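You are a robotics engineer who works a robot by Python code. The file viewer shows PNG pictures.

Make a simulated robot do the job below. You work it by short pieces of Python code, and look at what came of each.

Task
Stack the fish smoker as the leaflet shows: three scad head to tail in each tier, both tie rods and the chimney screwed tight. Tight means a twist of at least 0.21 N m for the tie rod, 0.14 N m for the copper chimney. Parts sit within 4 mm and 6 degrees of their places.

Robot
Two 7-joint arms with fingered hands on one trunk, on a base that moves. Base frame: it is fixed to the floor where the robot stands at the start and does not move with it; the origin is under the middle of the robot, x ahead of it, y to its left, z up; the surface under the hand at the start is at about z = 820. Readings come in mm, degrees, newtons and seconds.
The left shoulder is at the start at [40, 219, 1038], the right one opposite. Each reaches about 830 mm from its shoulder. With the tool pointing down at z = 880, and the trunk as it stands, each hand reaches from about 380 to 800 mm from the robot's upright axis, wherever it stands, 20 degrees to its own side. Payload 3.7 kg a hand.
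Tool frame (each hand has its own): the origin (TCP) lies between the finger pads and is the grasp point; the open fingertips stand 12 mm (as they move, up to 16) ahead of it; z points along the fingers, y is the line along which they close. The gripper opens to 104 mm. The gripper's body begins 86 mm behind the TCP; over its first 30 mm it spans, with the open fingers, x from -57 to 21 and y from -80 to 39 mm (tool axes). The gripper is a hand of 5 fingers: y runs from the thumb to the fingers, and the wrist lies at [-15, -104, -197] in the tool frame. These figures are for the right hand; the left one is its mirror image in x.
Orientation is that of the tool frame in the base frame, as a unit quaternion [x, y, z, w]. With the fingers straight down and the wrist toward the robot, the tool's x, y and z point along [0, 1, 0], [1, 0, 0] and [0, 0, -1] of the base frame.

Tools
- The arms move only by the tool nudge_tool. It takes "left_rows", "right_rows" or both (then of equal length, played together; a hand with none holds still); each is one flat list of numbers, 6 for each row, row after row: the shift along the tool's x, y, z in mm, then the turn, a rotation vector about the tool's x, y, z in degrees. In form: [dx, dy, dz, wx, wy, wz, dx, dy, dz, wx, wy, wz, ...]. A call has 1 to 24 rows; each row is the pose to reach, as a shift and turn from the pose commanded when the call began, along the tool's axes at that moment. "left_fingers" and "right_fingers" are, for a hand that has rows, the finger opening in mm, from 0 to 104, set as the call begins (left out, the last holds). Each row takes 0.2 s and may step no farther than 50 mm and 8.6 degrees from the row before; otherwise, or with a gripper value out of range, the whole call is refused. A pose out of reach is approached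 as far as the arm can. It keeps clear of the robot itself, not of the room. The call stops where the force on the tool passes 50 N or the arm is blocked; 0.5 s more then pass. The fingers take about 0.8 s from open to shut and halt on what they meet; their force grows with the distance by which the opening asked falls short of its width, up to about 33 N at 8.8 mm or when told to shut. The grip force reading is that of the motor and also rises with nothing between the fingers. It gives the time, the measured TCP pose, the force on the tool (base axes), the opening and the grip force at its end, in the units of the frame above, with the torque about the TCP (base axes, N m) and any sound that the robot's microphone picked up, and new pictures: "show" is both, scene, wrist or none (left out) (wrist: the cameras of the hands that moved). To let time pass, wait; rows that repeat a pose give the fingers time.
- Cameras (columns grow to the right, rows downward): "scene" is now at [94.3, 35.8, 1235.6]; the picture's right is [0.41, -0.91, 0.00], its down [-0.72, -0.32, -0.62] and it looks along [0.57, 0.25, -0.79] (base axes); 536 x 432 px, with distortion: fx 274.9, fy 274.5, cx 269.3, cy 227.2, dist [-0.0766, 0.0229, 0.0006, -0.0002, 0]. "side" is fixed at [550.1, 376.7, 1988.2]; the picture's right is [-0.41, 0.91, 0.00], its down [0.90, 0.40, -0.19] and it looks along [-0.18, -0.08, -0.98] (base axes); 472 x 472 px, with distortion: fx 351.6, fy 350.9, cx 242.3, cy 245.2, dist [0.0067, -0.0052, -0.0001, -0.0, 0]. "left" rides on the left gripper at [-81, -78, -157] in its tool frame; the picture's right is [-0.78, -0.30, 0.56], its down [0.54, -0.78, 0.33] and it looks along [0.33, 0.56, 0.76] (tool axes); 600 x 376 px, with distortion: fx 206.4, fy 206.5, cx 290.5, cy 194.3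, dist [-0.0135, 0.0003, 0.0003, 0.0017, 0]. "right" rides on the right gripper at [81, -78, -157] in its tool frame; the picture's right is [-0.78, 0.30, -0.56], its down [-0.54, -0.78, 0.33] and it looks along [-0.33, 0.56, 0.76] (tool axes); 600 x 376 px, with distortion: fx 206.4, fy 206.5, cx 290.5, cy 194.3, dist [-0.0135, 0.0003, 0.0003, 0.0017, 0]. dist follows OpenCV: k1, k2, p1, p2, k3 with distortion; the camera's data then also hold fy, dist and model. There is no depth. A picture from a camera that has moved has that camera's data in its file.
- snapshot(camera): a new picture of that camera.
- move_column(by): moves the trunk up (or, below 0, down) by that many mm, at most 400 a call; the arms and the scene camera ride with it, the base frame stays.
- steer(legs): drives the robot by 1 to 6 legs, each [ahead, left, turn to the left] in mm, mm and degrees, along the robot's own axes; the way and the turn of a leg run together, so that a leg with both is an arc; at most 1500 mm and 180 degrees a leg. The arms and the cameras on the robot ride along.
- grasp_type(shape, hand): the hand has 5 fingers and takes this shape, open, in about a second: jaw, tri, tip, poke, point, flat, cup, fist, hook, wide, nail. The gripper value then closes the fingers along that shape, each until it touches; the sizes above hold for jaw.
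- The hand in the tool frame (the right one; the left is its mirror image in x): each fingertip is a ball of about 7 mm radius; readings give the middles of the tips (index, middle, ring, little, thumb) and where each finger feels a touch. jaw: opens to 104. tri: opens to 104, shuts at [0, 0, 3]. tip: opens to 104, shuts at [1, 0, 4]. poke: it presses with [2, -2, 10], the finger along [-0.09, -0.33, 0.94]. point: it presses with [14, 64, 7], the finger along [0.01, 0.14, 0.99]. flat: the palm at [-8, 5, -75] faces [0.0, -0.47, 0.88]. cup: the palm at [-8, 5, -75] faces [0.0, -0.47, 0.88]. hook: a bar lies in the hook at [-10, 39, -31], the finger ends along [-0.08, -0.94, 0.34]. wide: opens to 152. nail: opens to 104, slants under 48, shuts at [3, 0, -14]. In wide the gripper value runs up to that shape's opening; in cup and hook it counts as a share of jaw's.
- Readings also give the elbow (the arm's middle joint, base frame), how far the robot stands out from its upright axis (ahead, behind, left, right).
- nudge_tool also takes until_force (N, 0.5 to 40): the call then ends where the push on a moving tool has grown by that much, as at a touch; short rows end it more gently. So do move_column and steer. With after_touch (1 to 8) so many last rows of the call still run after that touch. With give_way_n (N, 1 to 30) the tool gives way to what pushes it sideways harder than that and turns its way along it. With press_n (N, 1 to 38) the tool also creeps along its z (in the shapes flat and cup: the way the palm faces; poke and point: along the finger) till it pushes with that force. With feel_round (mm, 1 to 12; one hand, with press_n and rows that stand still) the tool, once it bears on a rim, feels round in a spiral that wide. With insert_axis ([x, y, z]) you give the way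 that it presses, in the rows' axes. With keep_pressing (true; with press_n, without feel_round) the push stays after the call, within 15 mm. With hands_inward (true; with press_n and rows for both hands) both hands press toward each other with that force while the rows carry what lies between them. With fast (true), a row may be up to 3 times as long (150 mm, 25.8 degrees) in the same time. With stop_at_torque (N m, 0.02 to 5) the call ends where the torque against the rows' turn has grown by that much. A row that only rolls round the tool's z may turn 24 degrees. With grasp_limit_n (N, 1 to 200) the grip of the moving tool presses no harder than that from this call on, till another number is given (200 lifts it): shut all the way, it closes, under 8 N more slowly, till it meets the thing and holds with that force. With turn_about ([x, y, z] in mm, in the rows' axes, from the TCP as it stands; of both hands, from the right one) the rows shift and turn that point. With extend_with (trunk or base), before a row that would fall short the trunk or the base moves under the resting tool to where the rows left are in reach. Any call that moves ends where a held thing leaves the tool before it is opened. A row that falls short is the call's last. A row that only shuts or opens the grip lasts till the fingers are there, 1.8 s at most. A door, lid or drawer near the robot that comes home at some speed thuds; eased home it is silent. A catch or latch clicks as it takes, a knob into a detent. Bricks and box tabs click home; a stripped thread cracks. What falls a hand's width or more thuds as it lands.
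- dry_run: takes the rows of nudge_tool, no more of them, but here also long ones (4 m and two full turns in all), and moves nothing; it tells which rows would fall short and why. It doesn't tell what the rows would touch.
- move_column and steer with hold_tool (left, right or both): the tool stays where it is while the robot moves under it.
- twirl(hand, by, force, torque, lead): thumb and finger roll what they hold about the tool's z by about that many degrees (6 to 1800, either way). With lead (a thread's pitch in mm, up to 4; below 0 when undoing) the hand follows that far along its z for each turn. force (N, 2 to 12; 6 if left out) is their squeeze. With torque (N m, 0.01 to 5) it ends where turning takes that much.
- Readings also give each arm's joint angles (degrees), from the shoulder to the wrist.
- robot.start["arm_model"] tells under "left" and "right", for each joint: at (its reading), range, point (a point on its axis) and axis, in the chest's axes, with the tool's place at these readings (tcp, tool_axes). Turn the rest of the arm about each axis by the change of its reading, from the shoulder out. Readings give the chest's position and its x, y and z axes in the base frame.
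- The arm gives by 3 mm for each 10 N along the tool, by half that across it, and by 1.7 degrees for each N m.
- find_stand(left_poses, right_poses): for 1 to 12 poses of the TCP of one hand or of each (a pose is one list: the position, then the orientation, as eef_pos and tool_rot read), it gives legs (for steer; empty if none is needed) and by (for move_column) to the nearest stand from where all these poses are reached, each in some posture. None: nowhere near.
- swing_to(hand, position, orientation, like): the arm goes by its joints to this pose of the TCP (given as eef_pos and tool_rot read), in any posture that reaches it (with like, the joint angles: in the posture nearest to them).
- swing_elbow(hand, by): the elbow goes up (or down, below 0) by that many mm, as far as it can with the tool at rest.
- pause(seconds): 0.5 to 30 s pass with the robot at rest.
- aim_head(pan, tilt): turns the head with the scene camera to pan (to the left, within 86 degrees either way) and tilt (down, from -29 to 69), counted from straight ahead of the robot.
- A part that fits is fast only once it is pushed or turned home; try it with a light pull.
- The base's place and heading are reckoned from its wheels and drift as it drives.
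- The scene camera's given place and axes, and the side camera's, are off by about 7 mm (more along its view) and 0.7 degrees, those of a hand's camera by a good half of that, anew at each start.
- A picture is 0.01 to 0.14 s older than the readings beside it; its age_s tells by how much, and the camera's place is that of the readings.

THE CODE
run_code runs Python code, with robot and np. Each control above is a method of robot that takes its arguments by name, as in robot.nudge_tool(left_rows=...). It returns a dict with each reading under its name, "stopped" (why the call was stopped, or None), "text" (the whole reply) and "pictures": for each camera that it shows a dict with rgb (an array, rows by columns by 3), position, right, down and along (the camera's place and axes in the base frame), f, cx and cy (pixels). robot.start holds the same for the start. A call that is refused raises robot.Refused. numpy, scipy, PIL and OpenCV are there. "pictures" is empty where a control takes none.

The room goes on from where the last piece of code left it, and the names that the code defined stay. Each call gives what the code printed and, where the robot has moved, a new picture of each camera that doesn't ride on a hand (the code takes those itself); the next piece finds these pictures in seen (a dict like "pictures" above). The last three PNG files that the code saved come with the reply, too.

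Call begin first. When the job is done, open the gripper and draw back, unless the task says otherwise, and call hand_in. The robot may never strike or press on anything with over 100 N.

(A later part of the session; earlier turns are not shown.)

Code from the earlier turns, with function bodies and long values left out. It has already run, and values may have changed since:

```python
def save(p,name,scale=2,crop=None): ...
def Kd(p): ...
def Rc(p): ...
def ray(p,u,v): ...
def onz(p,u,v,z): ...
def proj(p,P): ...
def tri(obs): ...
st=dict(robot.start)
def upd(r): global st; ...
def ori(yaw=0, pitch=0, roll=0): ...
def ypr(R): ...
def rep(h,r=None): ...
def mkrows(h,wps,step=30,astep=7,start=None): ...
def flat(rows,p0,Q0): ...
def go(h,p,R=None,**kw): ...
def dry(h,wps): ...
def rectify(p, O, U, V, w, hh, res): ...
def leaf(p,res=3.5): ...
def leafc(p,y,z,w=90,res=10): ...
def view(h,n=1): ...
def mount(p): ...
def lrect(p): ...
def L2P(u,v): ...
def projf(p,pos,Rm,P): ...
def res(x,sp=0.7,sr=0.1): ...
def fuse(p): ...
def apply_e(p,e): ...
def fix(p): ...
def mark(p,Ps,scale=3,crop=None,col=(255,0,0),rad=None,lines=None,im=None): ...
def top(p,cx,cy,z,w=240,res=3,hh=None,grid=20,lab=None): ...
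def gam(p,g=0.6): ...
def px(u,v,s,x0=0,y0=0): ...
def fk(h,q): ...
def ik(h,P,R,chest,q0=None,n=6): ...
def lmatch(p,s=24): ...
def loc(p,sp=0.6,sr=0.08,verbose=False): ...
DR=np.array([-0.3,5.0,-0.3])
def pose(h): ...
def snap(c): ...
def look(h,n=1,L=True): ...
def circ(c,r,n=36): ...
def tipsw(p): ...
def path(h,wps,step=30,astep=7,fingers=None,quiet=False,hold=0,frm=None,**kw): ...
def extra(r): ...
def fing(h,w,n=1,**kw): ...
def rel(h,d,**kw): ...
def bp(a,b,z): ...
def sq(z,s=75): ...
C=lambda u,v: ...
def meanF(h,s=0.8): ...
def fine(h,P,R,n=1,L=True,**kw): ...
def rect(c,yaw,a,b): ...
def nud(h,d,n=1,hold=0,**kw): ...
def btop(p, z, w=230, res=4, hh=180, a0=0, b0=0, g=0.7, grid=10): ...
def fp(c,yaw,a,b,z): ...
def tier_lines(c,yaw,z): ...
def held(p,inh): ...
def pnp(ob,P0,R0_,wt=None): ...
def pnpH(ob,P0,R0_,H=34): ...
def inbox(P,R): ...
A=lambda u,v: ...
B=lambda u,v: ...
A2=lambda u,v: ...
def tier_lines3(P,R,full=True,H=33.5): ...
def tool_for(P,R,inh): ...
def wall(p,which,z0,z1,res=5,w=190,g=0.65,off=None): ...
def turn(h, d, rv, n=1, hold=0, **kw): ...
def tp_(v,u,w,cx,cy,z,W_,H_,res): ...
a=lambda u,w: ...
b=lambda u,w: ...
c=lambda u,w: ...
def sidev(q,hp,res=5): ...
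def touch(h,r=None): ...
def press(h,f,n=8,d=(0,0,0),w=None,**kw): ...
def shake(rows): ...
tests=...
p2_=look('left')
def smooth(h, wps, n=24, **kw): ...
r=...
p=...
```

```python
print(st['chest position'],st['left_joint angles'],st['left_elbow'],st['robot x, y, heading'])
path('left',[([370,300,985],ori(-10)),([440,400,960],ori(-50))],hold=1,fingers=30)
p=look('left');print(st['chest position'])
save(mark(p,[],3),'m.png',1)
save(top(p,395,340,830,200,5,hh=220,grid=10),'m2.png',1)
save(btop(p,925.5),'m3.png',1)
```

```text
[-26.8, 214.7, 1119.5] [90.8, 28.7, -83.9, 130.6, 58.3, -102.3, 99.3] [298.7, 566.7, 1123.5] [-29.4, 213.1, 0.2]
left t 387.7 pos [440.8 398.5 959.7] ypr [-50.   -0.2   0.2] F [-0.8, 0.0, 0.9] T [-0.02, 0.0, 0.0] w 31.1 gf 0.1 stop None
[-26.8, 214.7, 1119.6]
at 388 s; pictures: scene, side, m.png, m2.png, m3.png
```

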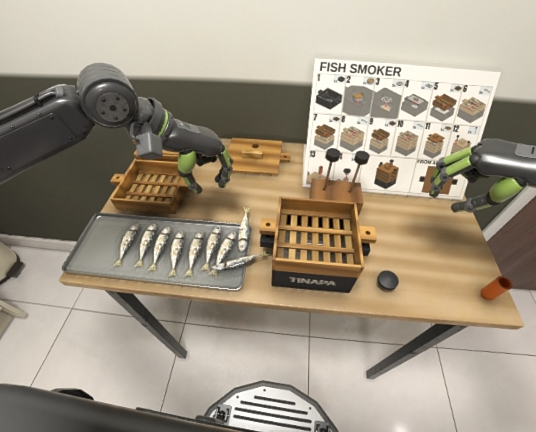

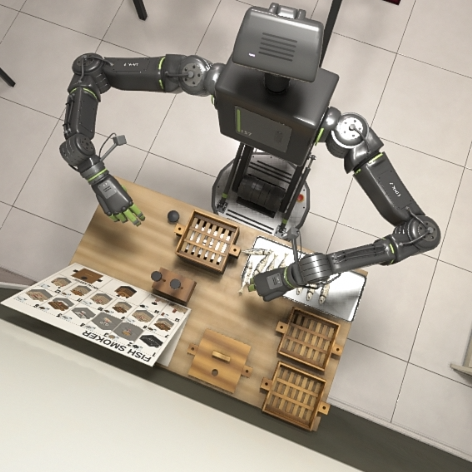

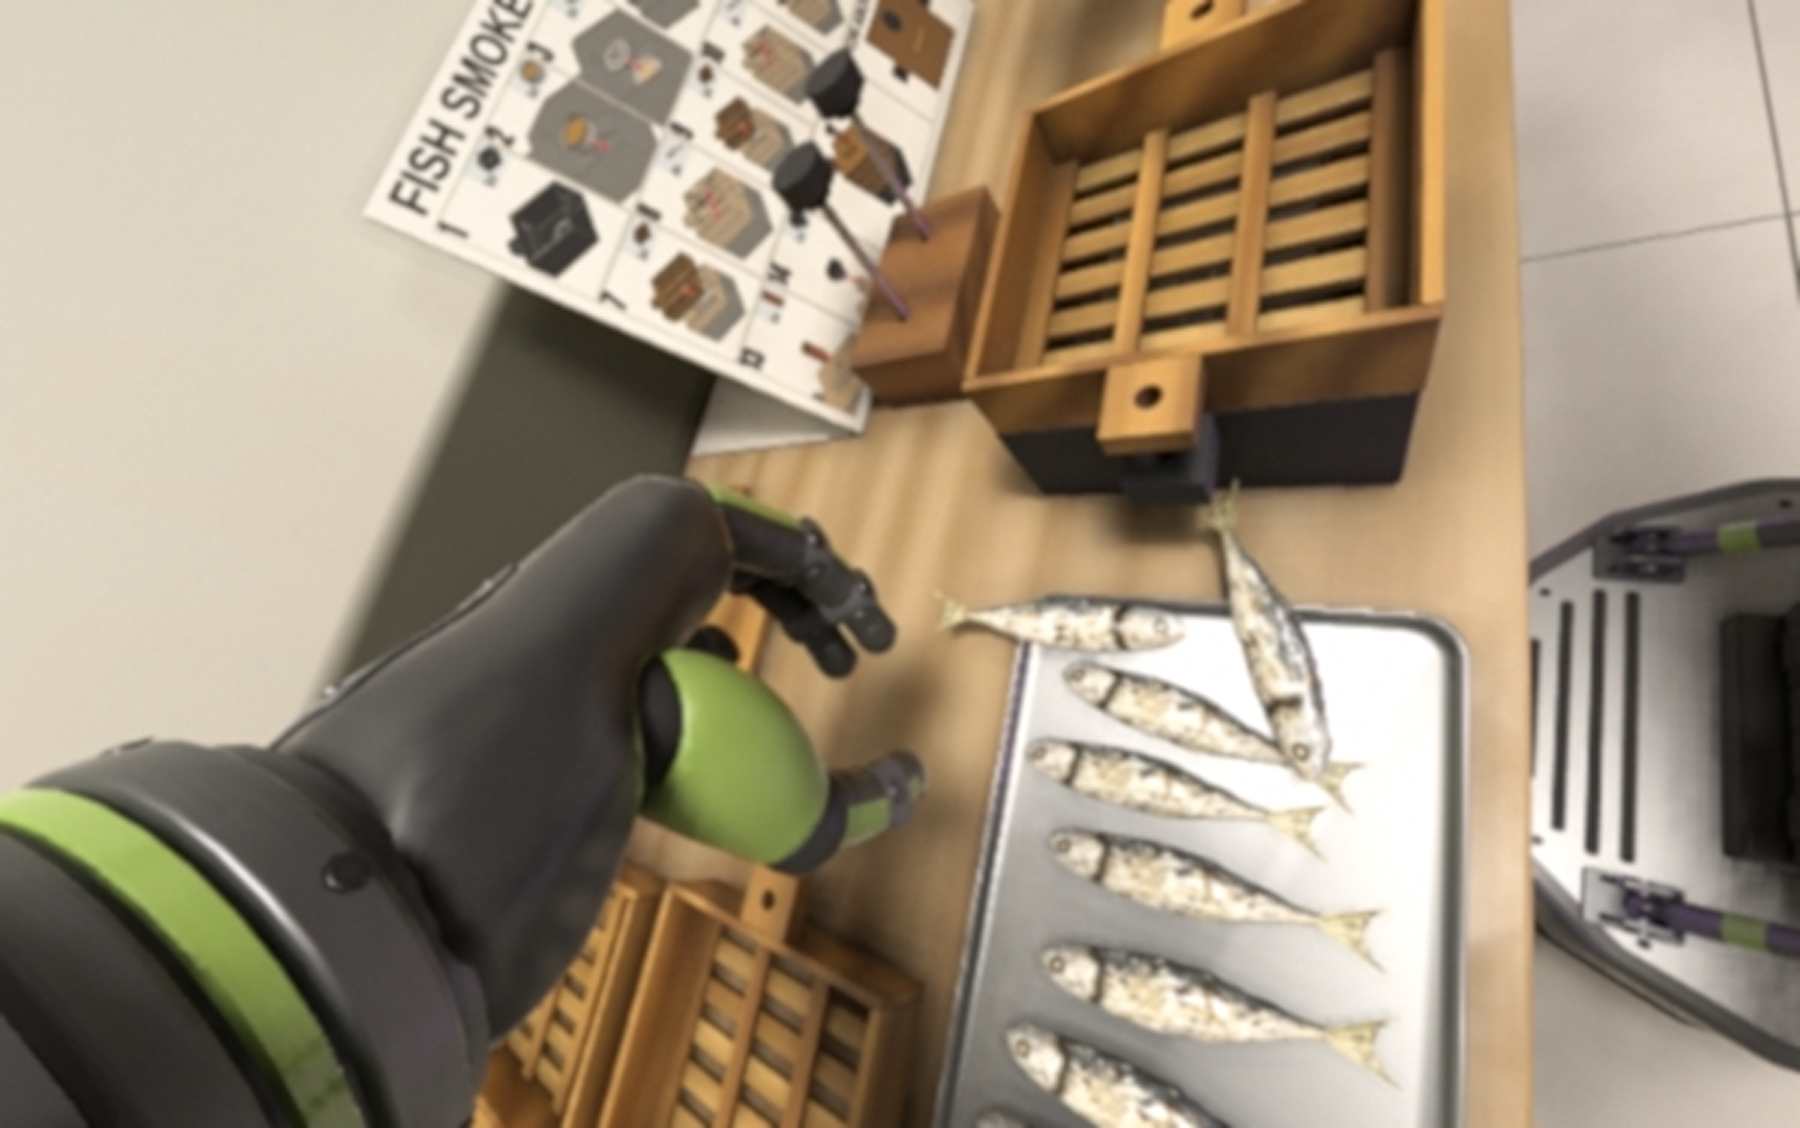

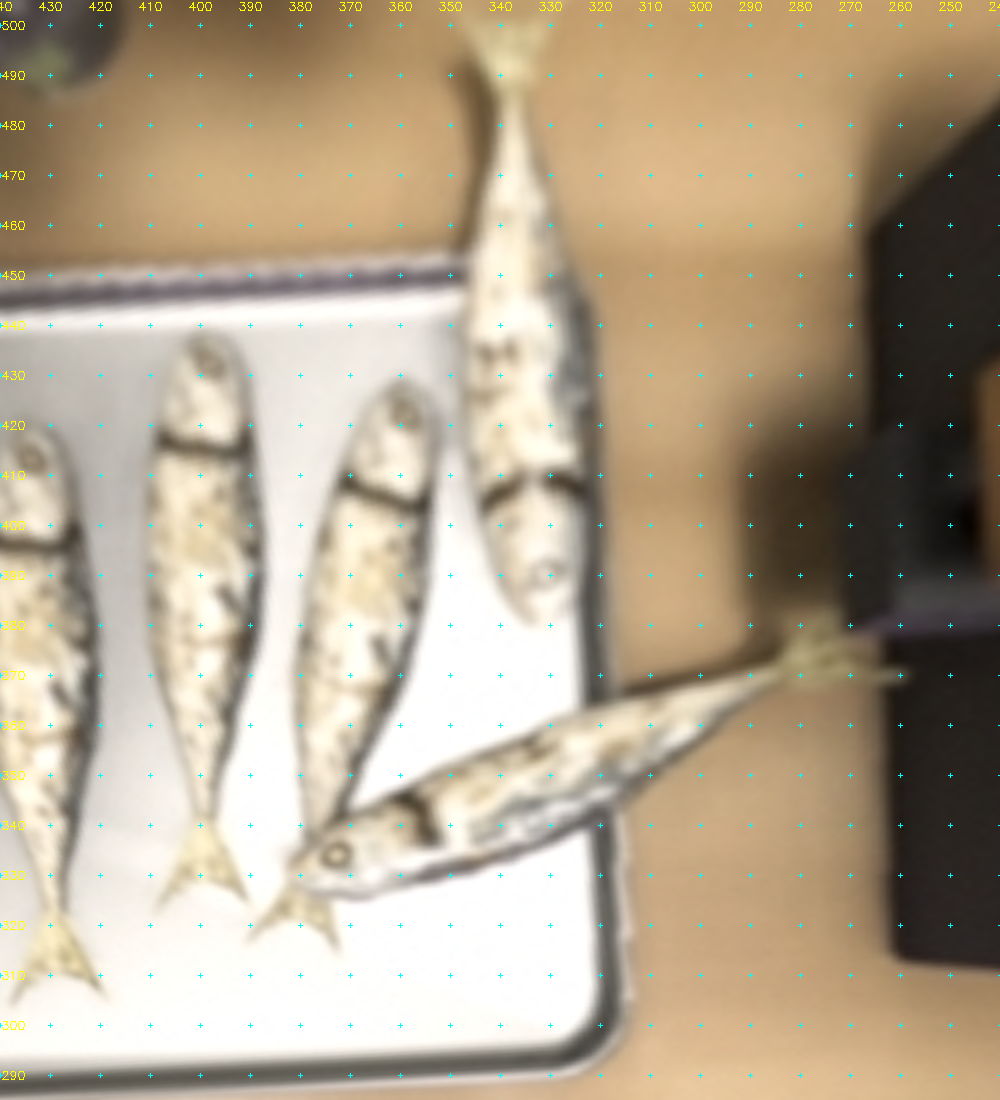

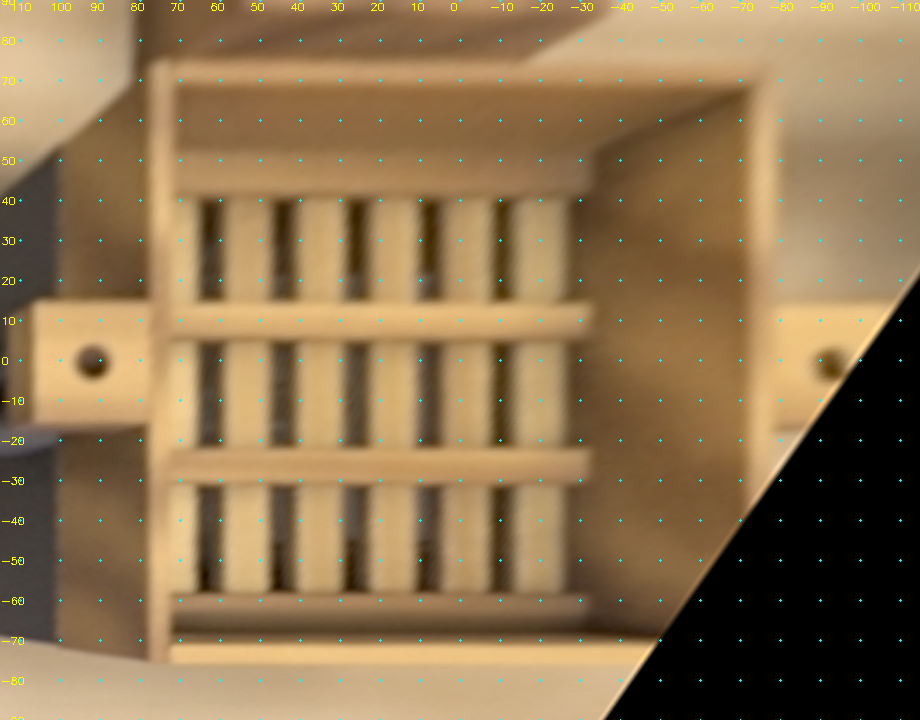

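```python
go('left',[400,610,900],ori(-86,0),hold=1,fingers=28)
p=look('left')
save(top(p,365,570,826,130,6,hh=160,grid=10),'m2.png',1)
```

```text
left t 390.4 pos [401.4 610.9 900.3] ypr [-86.1   0.1  -0.1] F [0.1, 0.3, -0.5] T [-0.01, -0.02, -0.01] w 29.3 gf 0.0 stop None
at 391 s; pictures: scene, side, m2.png
```

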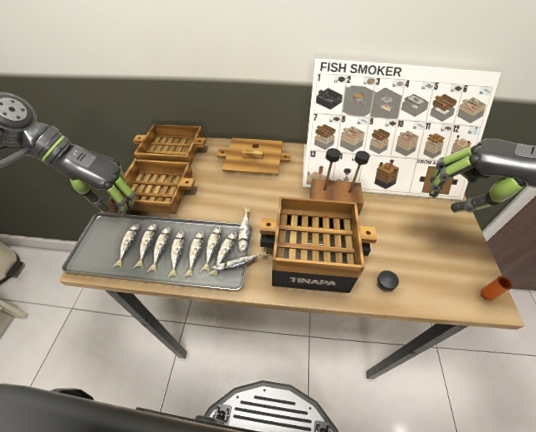

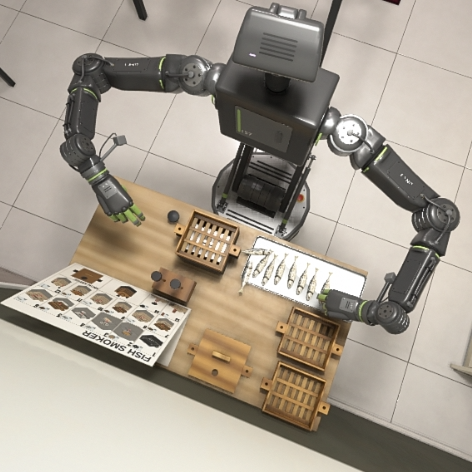

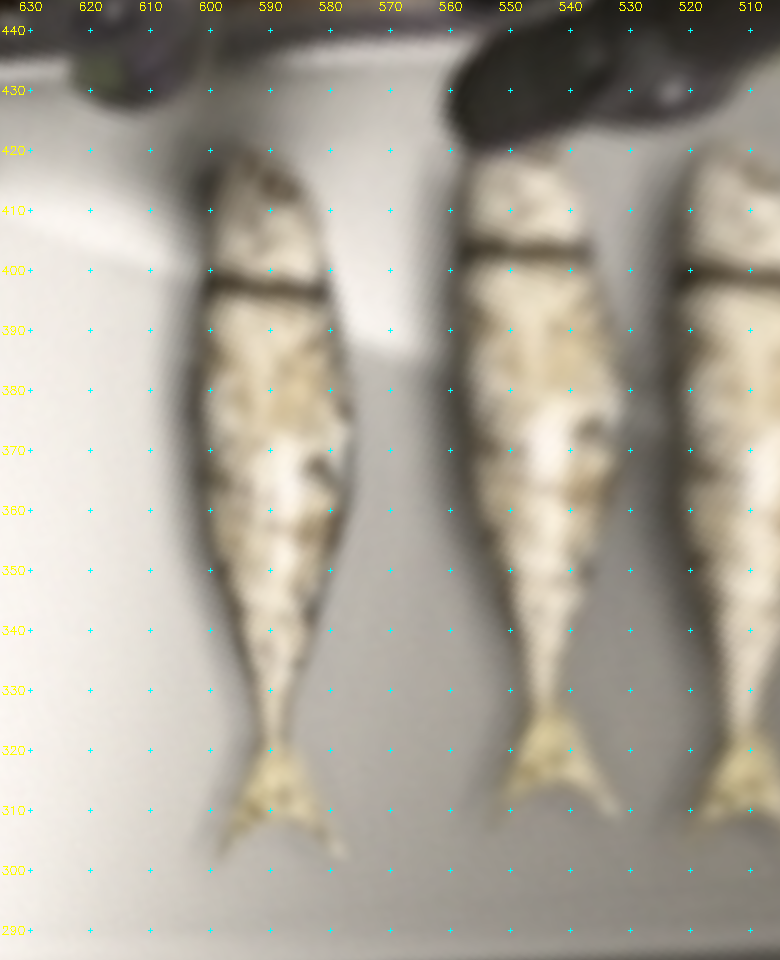

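```python
go('left',[372,592,860],ori(-87.3,0),frm=p,quiet=True,hold=1)
p=fine('left',[372,591.5,844],ori(-87.3,0))
press('left',1.5,10)
nud('left',[0,0,1.0]);fing('left',0,2,grasp_limit_n=3)
nud('left',[-2,40,0.5],8,1);fing('left',32,2)
nud('left',[0,0,45],3,1)
upd(robot.grasp_type(shape='nail',hand='left'));fing('left',38,2)
p=look('left');print(p['tp'],st['left_fingertips'])
save(top(p,365,630,826,130,6,hh=160,grid=10),'m2.png',1)
```

```text
at [371.  590.7 843.3] [-87.4   0.4   0.1]
press [372.2 591.5 837.4] [-1.8, 0.5, 2.9] 29.3 0.1 [None, [10.0, 39.8, 0.5], None, None, None] None
left t 397.5 pos [372.1 591.6 837.7] ypr [-87.4   0.3  -0. ] F [0.2, -0.3, 0.3] T [0.02, -0.02, 0.0] w 18.8 gf 3.2 stop None
   > left_mean force: [0.06, 0.06, 0.59]
   > left_touch: [[-8.5, 9.6, 5.9], [8.2, 9.8, 6.2], -, -, [0.8, -13.7, 7.6]]
   > right_mean force: [0.09, 0.09, -0.04]
left t 401.0 pos [369.3 629.1 839.3] ypr [-87.4   0.5  -0. ] F [-0.2, -0.3, -0.7] T [-0.02, 0.04, -0.02] w 33.1 gf 0.1 stop None
   > left_mean force: [-0.07, -0.26, 0.81]
   > right_mean force: [0.07, -0.15, 0.22]
left t 404.7 pos [368.9 629.8 882.4] ypr [-87.4   0.5  -0. ] F [-0.3, 0.5, -0.7] T [0.04, 0.01, 0.02] w 39.4 gf 0.0 stop None
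   > left_mean force: [0.11, 0.11, 0.22]
   > right_mean force: [-0.27, -0.1, -0.08]
[369.  629.9 884. ] [[-0.9, 26.5, -14.2], [9.0, -3.6, -48.0], [25.4, -6.9, -55.2], [36.0, -7.6, -62.2], [-1.8, -28.7, -15.2]]
at 405 s; pictures: scene, side, m2.png
```

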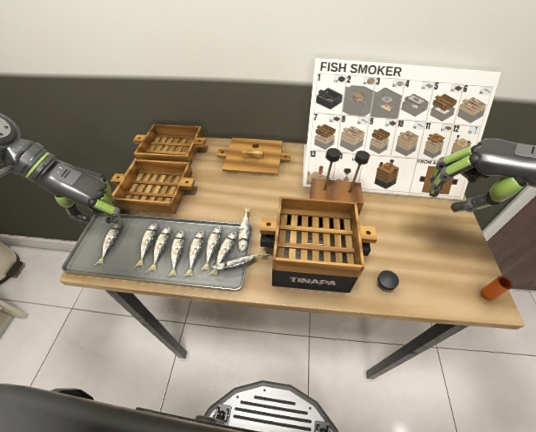

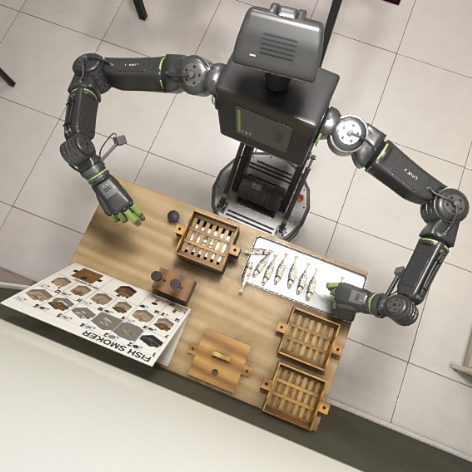

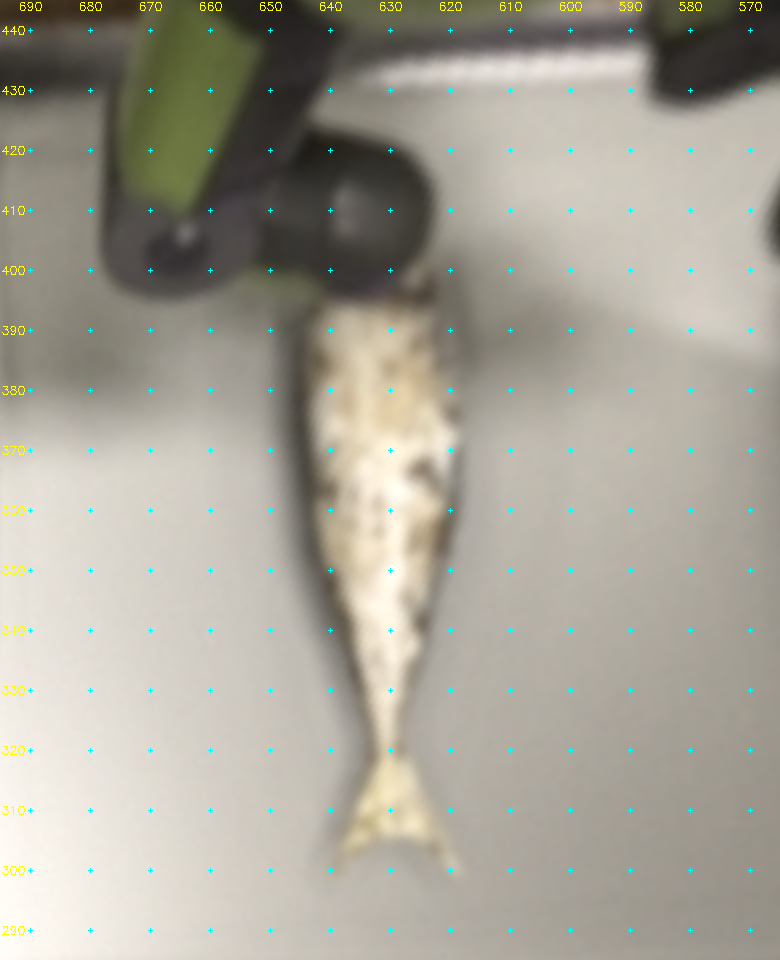

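```python
go('left',[372.3,631.3,826],ori(-87,0),frm=p,quiet=True,hold=1,step=15)
press('left',3,14)
press('left',3,10,w=0,grasp_limit_n=5);print(st['left_fingertips'])
pg=look('left');print(pg['tp'])
r=nud('left',[0,0,18],3,2);print(r.get('left_touch'),st['left_gripper_width'],st['left_finger_force'],st['left_fingertips'])
p=look('left');save(np.hstack([mark(pg,[],4,(230,130,430,300)),mark(p,[],4,(230,130,430,300))]),'m.png',1)
```

```text
press [372.5 630.8 817.4] [0.7, 0.0, 2.8] 38.1 0.0 [[-5.6, 22.0, -6.6], None, None, None, None] None
press [372.3 630.8 817.2] [0.8, 1.2, 2.8] 20.2 5.6 [[-4.0, 12.8, -11.3], None, None, None, [-2.5, -13.1, -16.5]] None
[[-3.5, 15.5, -15.1], [9.5, -3.2, -56.9], [25.3, -5.8, -63.8], [37.3, -5.9, -68.9], [-2.0, -17.4, -15.3]]
[373.1 631.2 816.9]
[[-2.9, 12.6, -11.7], None, None, None, [-1.8, -12.1, -14.7]] 19.6 4.8 [[-3.7, 15.9, -13.6], [9.5, -3.2, -56.9], [25.3, -5.8, -63.8], [37.3, -5.9, -68.9], [-2.0, -17.4, -15.3]]
at 415 s; pictures: scene, side, m.png
```

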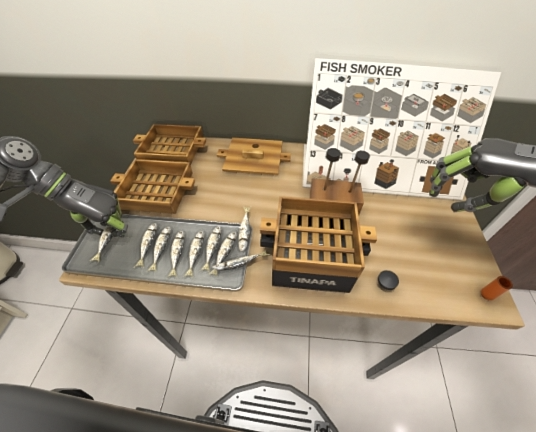

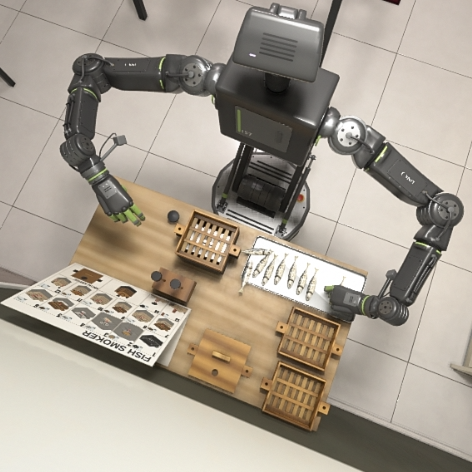

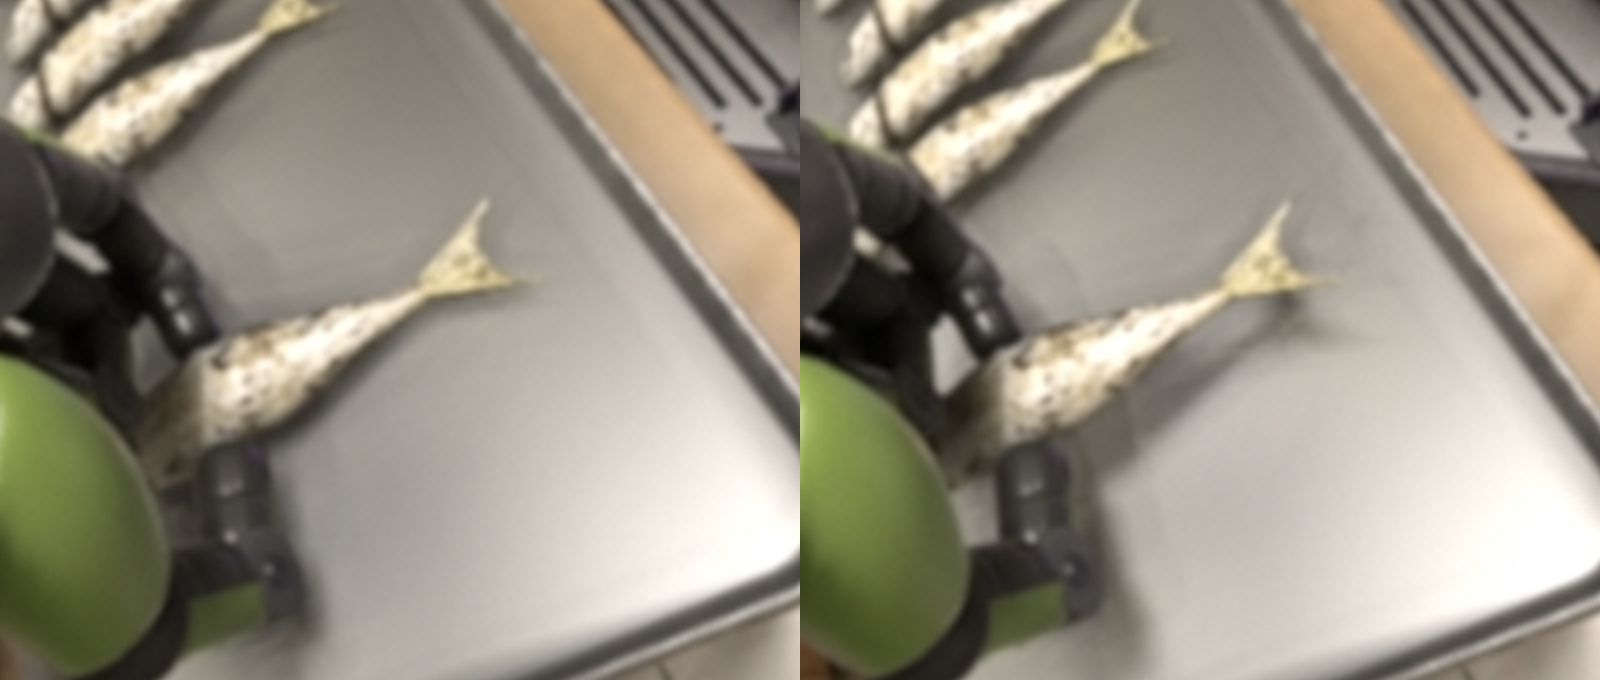

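```python
path('right',[([400,200,1010],ori(45,10)),([380,345,1000],ori(60,5)),([380,345,948],ori(60,5))],fingers=4,hold=1)
r=go('right',[380,225,948],step=6,until_force=2)
print(st['left_gripper_width'],r.get('left_touch'))
p=look('left');save(mark(p,[],4,(230,130,430,300)),'m.png',1)
```

```text
right t 419.4 pos [379.9 342.6 947.6] ypr [59.8  4.8 -0. ] F [-0.1, -0.1, -0.6] T [-0.06, 0.05, 0.0] w 3.5 gf 0.0 stop None
   > left_touch: [[-3.2, 10.9, -12.5], -, -, -, [-2.2, -13.2, -14.1]]
right t 424.6 pos [381.6 226.1 947.7] ypr [59.7  4.9 -0.1] F [0.8, -0.2, 0.4] T [-0.02, 0.06, -0.03] w 3.5 gf 0.0 stop None
   > left_touch: [[-3.1, 12.5, -11.5], -, -, -, [-2.5, -12.6, -13.6]]
18.7 [[-3.1, 12.5, -11.5], None, None, None, [-2.5, -12.6, -13.6]]
at 425 s; pictures: scene, side, m.png
```

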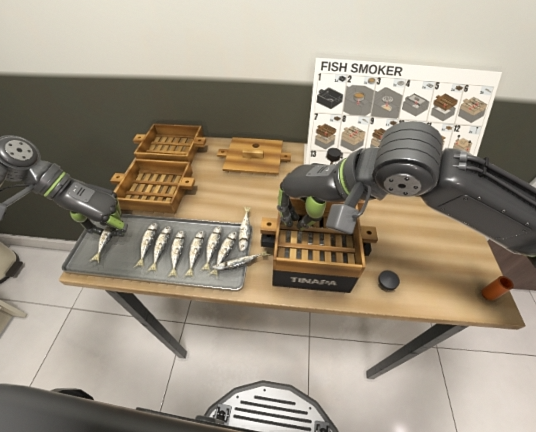

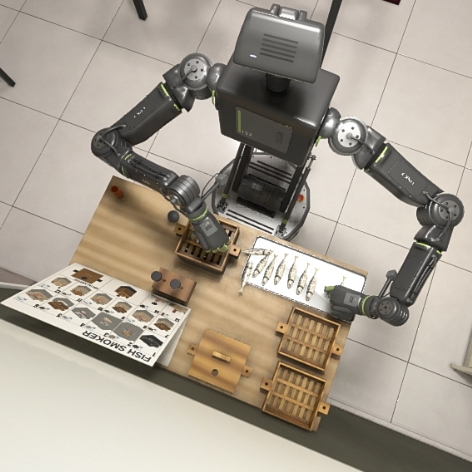

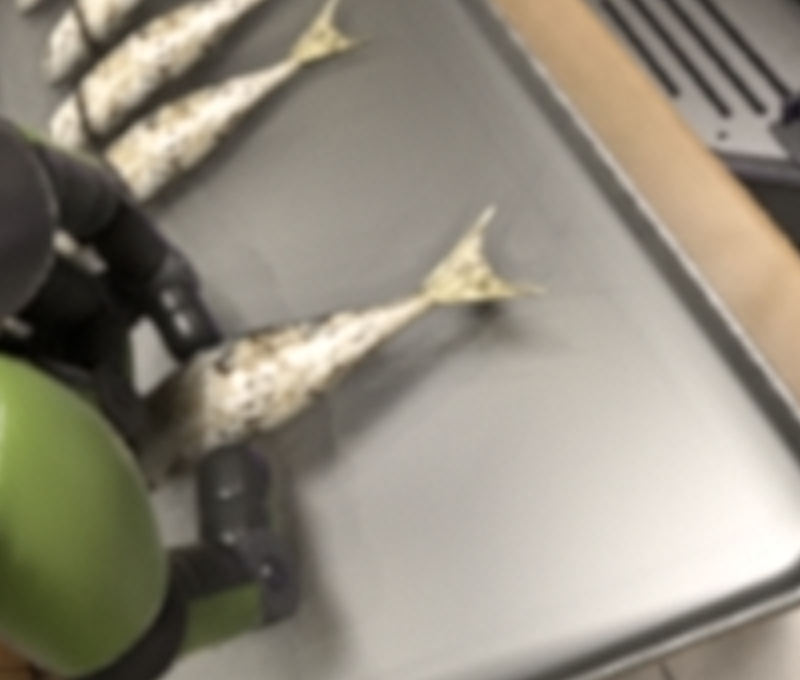

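```python
path('right',[([390,200,1010],ori(55,10)),([420,-20,1010],ori(60,20))],quiet=True)
ims=[mark(p,[],3,(230,130,430,300))]
def th(h,n=3):
    T=[];F=[]
    for i in range(n):
        r=upd(robot.pause(seconds=0.5));t=r.get(h+'_touch')
        if t is None: print('no touch');return None
        T.append([x if x is not None else [np.nan]*3 for x in t])
    T=np.mean(T,0);print(st['time_s'],T[~np.isnan(T[:,0])].round(1).tolist(),st[h+'_gripper_width'],st[h+'_finger_force'],[st[h+'_fingertips'][i] for i in (0,4)]);return T
for k in range(3):
    if th('left') is None: break
    ims.append(mark(look('left'),[],3,(230,130,430,300)))
    if shake([[0,20,0,0,0,0],[0,40,0,0,0,4],[0,20,-10,0,0,8],[0,0,-10,0,0,4],[0,-15,0,0,0,0],[0,0,0,0,0,0]]*4): break
th('left');ims.append(mark(look('left'),[],3,(230,130,430,300)))
while len(ims)<6: ims.append(ims[0]*0)
save(np.vstack([np.hstack(ims[:3]),np.hstack(ims[3:6])]),'m.png',1)
```

```text
> left_touch: [[-3.1, 11.9, -11.9], -, -, -, [-2.1, -12.5, -13.9]]
429.3 [[-3.3, 11.7, -12.0], [-2.0, -13.3, -13.8]] 18.8 5.1 [[-3.1, 15.9, -13.9], [-2.6, -18.3, -14.5]]
435.0 [373.6 632.4 832.9] 18.8 4.9 [[-2.6, 10.6, -12.8], None, None, None, [-1.7, -13.2, -13.1]] None
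436.5 [[-2.8, 12.0, -12.1], [-1.5, -12.5, -14.4]] 19.2 4.5 [[-3.1, 15.9, -13.9], [-3.1, -18.2, -15.1]]
442.2 [373.  631.8 832.9] 19.2 4.8 [[-2.5, 10.2, -13.6], None, None, None, [-2.0, -12.1, -14.7]] None
443.7 [[-3.1, 11.5, -13.2], [-2.1, -11.7, -14.7]] 19.2 4.8 [[-3.1, 15.9, -13.9], [-2.4, -17.8, -15.0]]
449.5 [371.8 632.  833. ] 18.8 4.9 [[-3.1, 11.1, -12.9], None, None, None, [-2.6, -12.3, -15.4]] None
451.0 [[-2.5, 11.2, -12.7], [-2.2, -12.3, -15.2]] 18.8 5.4 [[-3.1, 15.9, -13.9], [-2.4, -17.8, -15.0]]
at 452 s; pictures: scene, side, m.png
```

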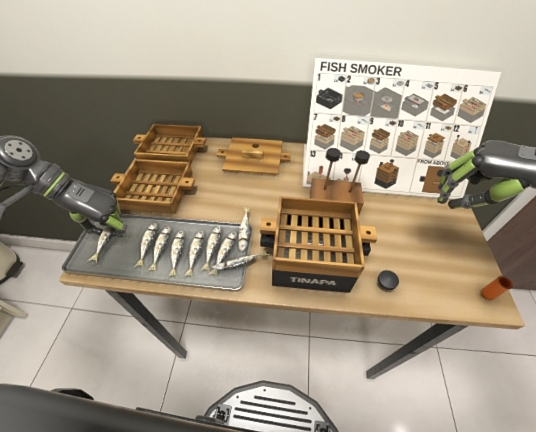

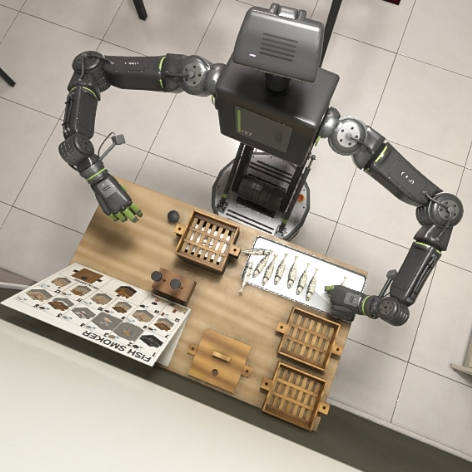

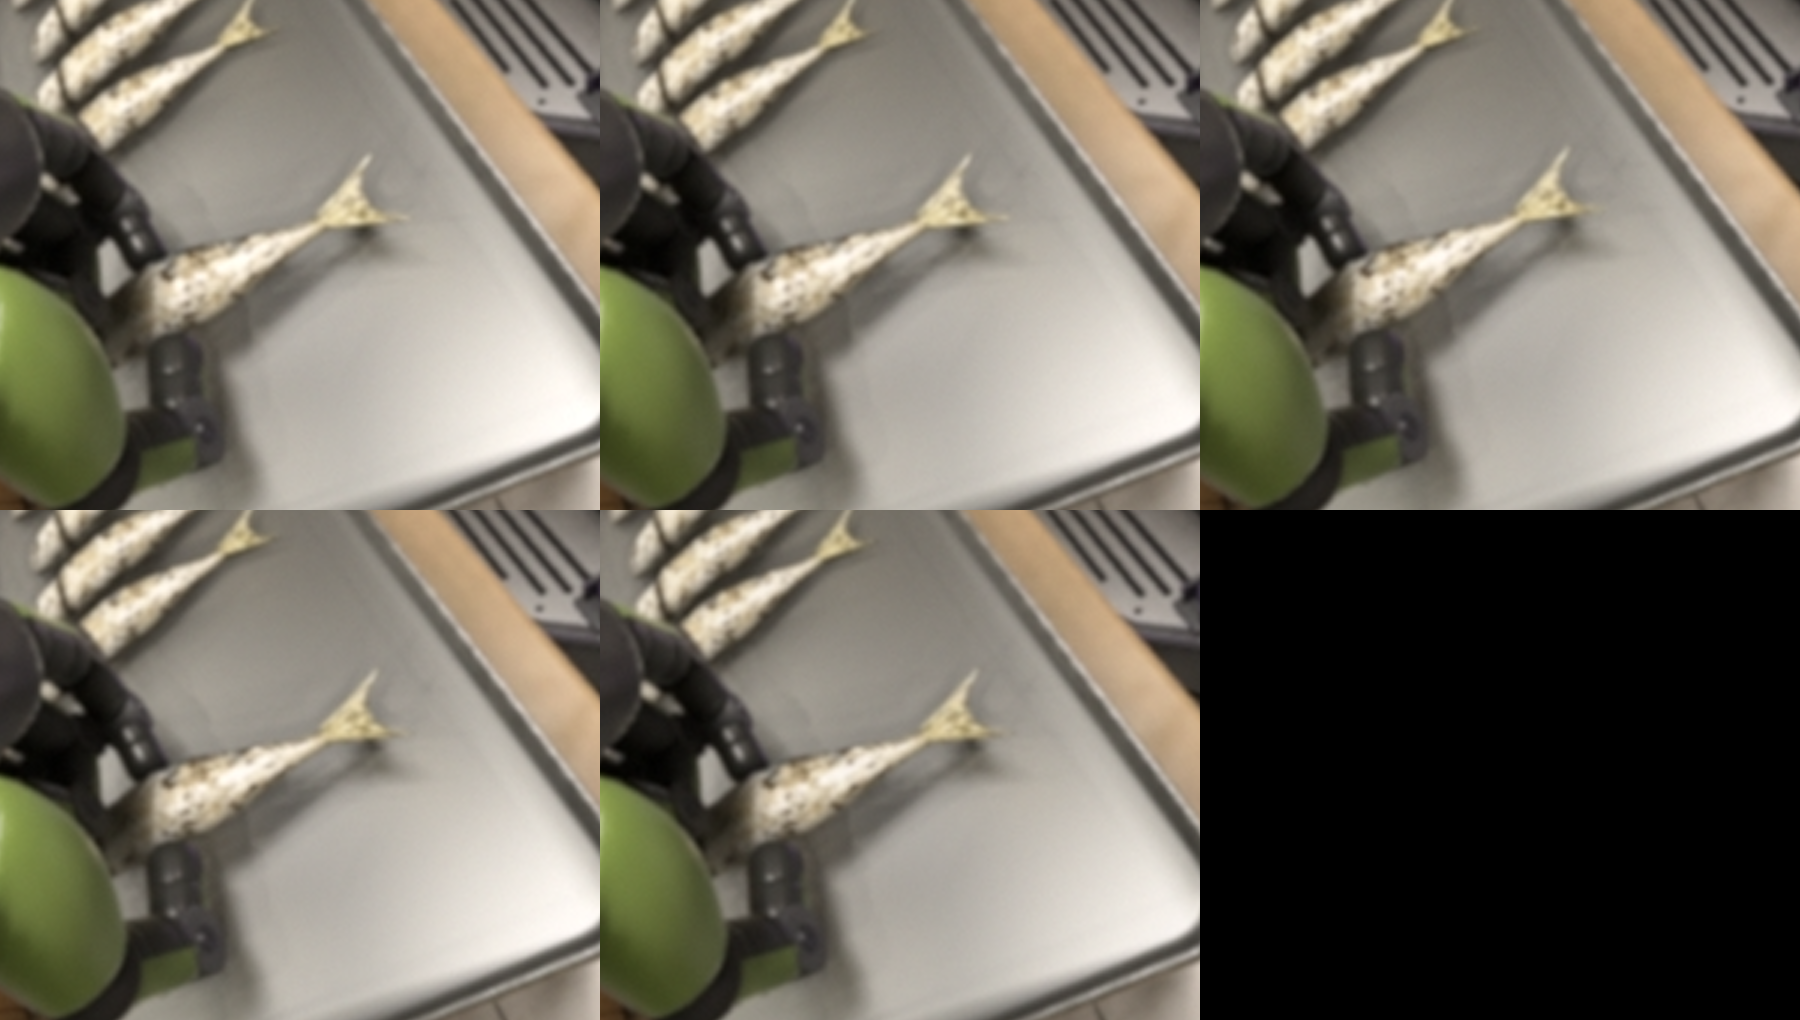

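```python
wp=[([375,630,850],ori(-87)),([385,540,852],ori(-120)),([410,430,855],ori(-177.2)),([425,410,940],ori(-177.2)),(bp(42,-11,940),ori(-177.2)),(bp(0,-11,940),ori(-177.2)),(bp(0,-11,886),ori(-177.2))]
dry('left',wp)
for P,R in wp[2:]: print(ik('left',np.array(P,float),R,np.array(st['chest position'])+DR,q0=[90,60,-90,70,130,-90,-130],n=3))
```

```text
every row is in reach
left fingertips at the last pose, as now bent (base frame): [[378.0, 169.0, 900.0], [398.0, 158.0, 943.0], [400.0, 142.0, 950.0], [402.0, 130.0, 955.0], [412.0, 170.0, 901.0]]
(np.float64(0.00294020120109167), array([  93.4,   32.5, -108.8,   75.2,  122.7, -101.6, -137. ]), array([ 289.1,  591. , 1128.9]))
(np.float64(0.00425880160356787), array([ 103.9,   28. , -111.5,   71. ,  131.9, -107.7, -136.1]), array([ 293.7,  568.6, 1181.2]))
(np.float64(0.01202093626087972), array([  95.1,  -10.2,  -99.1,   36.1,  130.2, -111.9, -126.2]), array([ 319.3,  360.7, 1142.7]))
(np.float64(0.004809647662155843), array([  96. ,   -2.6,  -97.1,   56.4,  132.2, -104.4, -115.3]), array([ 326. ,  401.9, 1148.8]))
(np.float64(0.004153918539053092), array([  89.9,   -2.8,  -97.7,   56.1,  126.9, -101.2, -117.1]), array([ 327.4,  401. , 1115. ]))
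at 452 s; pictures: scene, side
```

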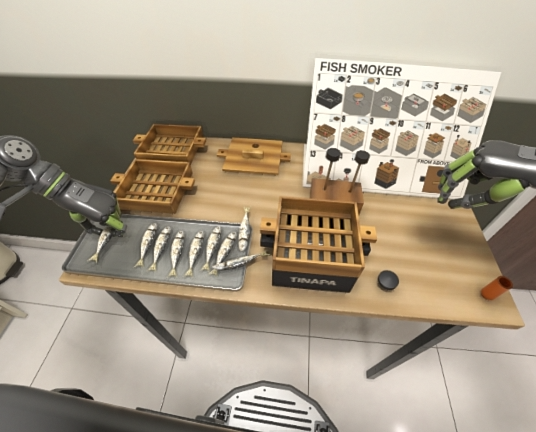

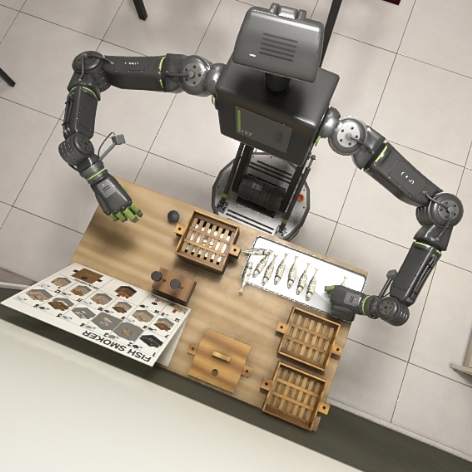

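```python
def ok(h,r): 
    t=r.get(h+'_touch');return (not r['stopped']) and t is not None
r=smooth('left',wp[:3],n=24)
if ok('left',r):
    th('left',2);r=smooth('left',wp[3:4],n=12)
if ok('left',r):
    th('left',2)
    for y in (340,290,240):
        r=go('left',[428+(410-y)*0.02,y,940],ori(-177.2),step=5,until_force=2)
        if not ok('left',r): break
p=look('left');save(mark(p,[],3),'m.png',1)
```

```text
left t 456.5 pos [411.1 429.1 855.7] ypr [-176.9    0.1   -0.2] F [0.3, 0.0, 0.2] T [-0.02, 0.0, -0.01] w 18.8 gf 4.8 stop None
   > left_touch: [[-3.0, 10.9, -12.9], -, -, -, [-1.3, -12.2, -14.7]]
457.5 [[-2.4, 11.2, -13.0], [-1.4, -11.8, -14.4]] 18.8 4.4 [[-3.1, 15.9, -13.9], [-2.4, -17.8, -15.0]]
left t 460.3 pos [425.2 409.9 938.9] ypr [-177.2   -0.2    0.3] F [-0.6, 0.1, 0.4] T [0.01, 0.01, -0.03] w 18.8 gf 5.3 stop None
   > left_touch: [[-3.1, 11.1, -13.0], -, -, -, [-1.9, -12.3, -14.7]]
461.3 [[-3.1, 10.7, -12.7], [-1.6, -11.6, -14.9]] 18.8 4.8 [[-3.1, 15.9, -13.9], [-2.4, -17.8, -15.0]]
left t 465.4 pos [430.6 341.8 941.3] ypr [-177.2    0.     0.2] F [0.6, -0.2, -1.0] T [0.0, 0.05, -0.01] w 18.8 gf 5.2 stop None
   > left_touch: [[-3.6, 11.0, -12.7], -, -, -, [-2.1, -12.5, -14.6]]
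left t 468.0 pos [429.4 290.2 939.8] ypr [-177.2    0.     0.2] F [-0.9, -0.5, -0.4] T [-0.01, 0.0, -0.01] w 18.8 gf 4.8 stop None
   > left_touch: [[-3.1, 11.1, -13.4], -, -, -, [-2.3, -12.3, -14.4]]
left t 470.6 pos [431.9 238.1 939.1] ypr [-177.3    0.2   -0.5] F [0.0, 0.4, -1.3] T [0.0, -0.01, -0.01] w 18.8 gf 4.8 stop None
   > left_touch: [[-3.0, 10.9, -12.9], -, -, -, [-2.4, -11.4, -14.8]]
at 471 s; pictures: scene, side, m.png
```

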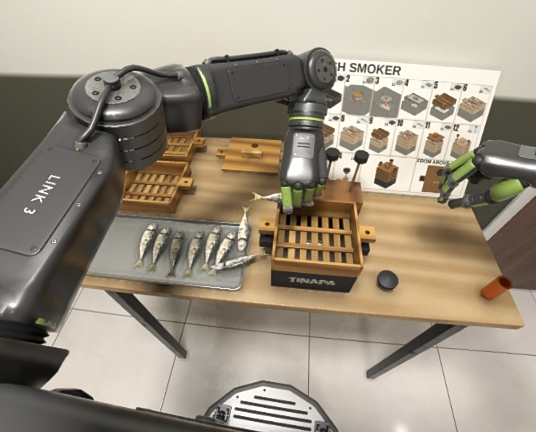

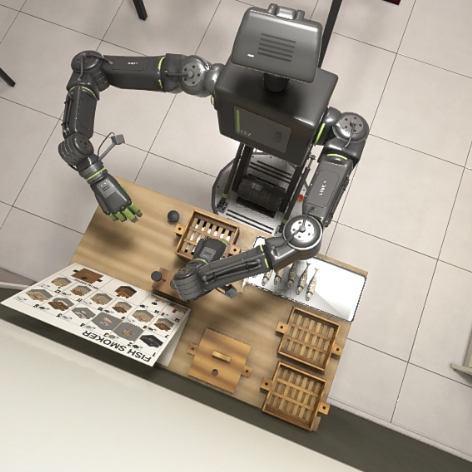

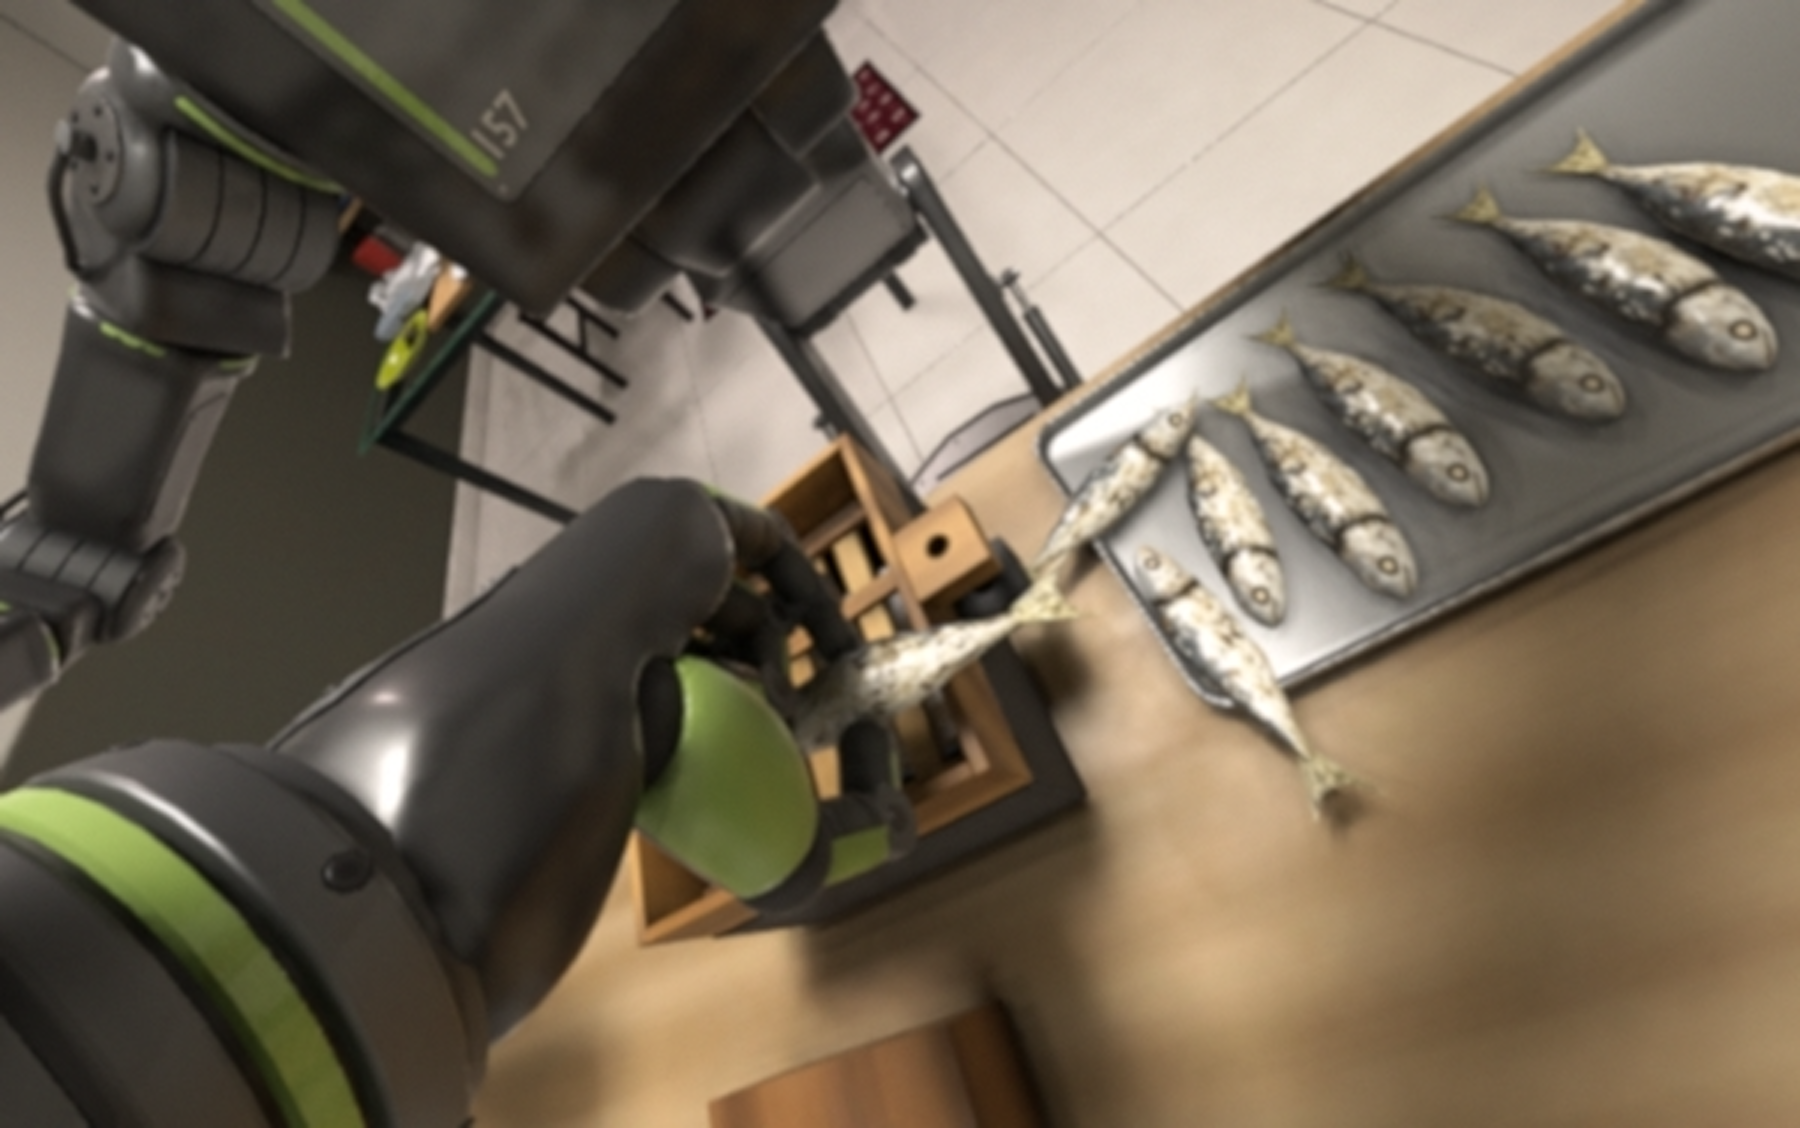

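```python
r=path('left',[(bp(30,-13.8,938),ori(-177.2)),(bp(-0.8,-13.8,930),ori(-177.2))],step=6,until_force=2)
go('right',[400,40,1010],ori(55,15),quiet=True)
p=look('left');q=look('right');print(p['tp'],q.get('e'))
save(np.hstack([btop(p,p['tp'][2]+8,w=170,res=6,hh=100),btop(q,p['tp'][2]+10,w=170,res=6,hh=100)]),'m2.png',1)
save(mark(q,[],3),'m.png',1)
```

```text
left t 475.7 pos [389.4 169.7 930.4] ypr [-177.4   -0.     0. ] F [-0.8, 0.1, -0.6] T [0.03, 0.02, 0.02] w 18.8 gf 5.2 stop None
   > left_touch: [[-3.2, 10.0, -12.6], -, -, -, [-1.7, -12.2, -14.0]]
   > left_touch: [[-2.6, 10.4, -13.0], -, -, -, [-1.8, -12.0, -14.8]]
[390.  168.7 930.3] [ 1.3  0.6 -0.7  0.   0.   0.1]
at 478 s; pictures: scene, side, m.png
```

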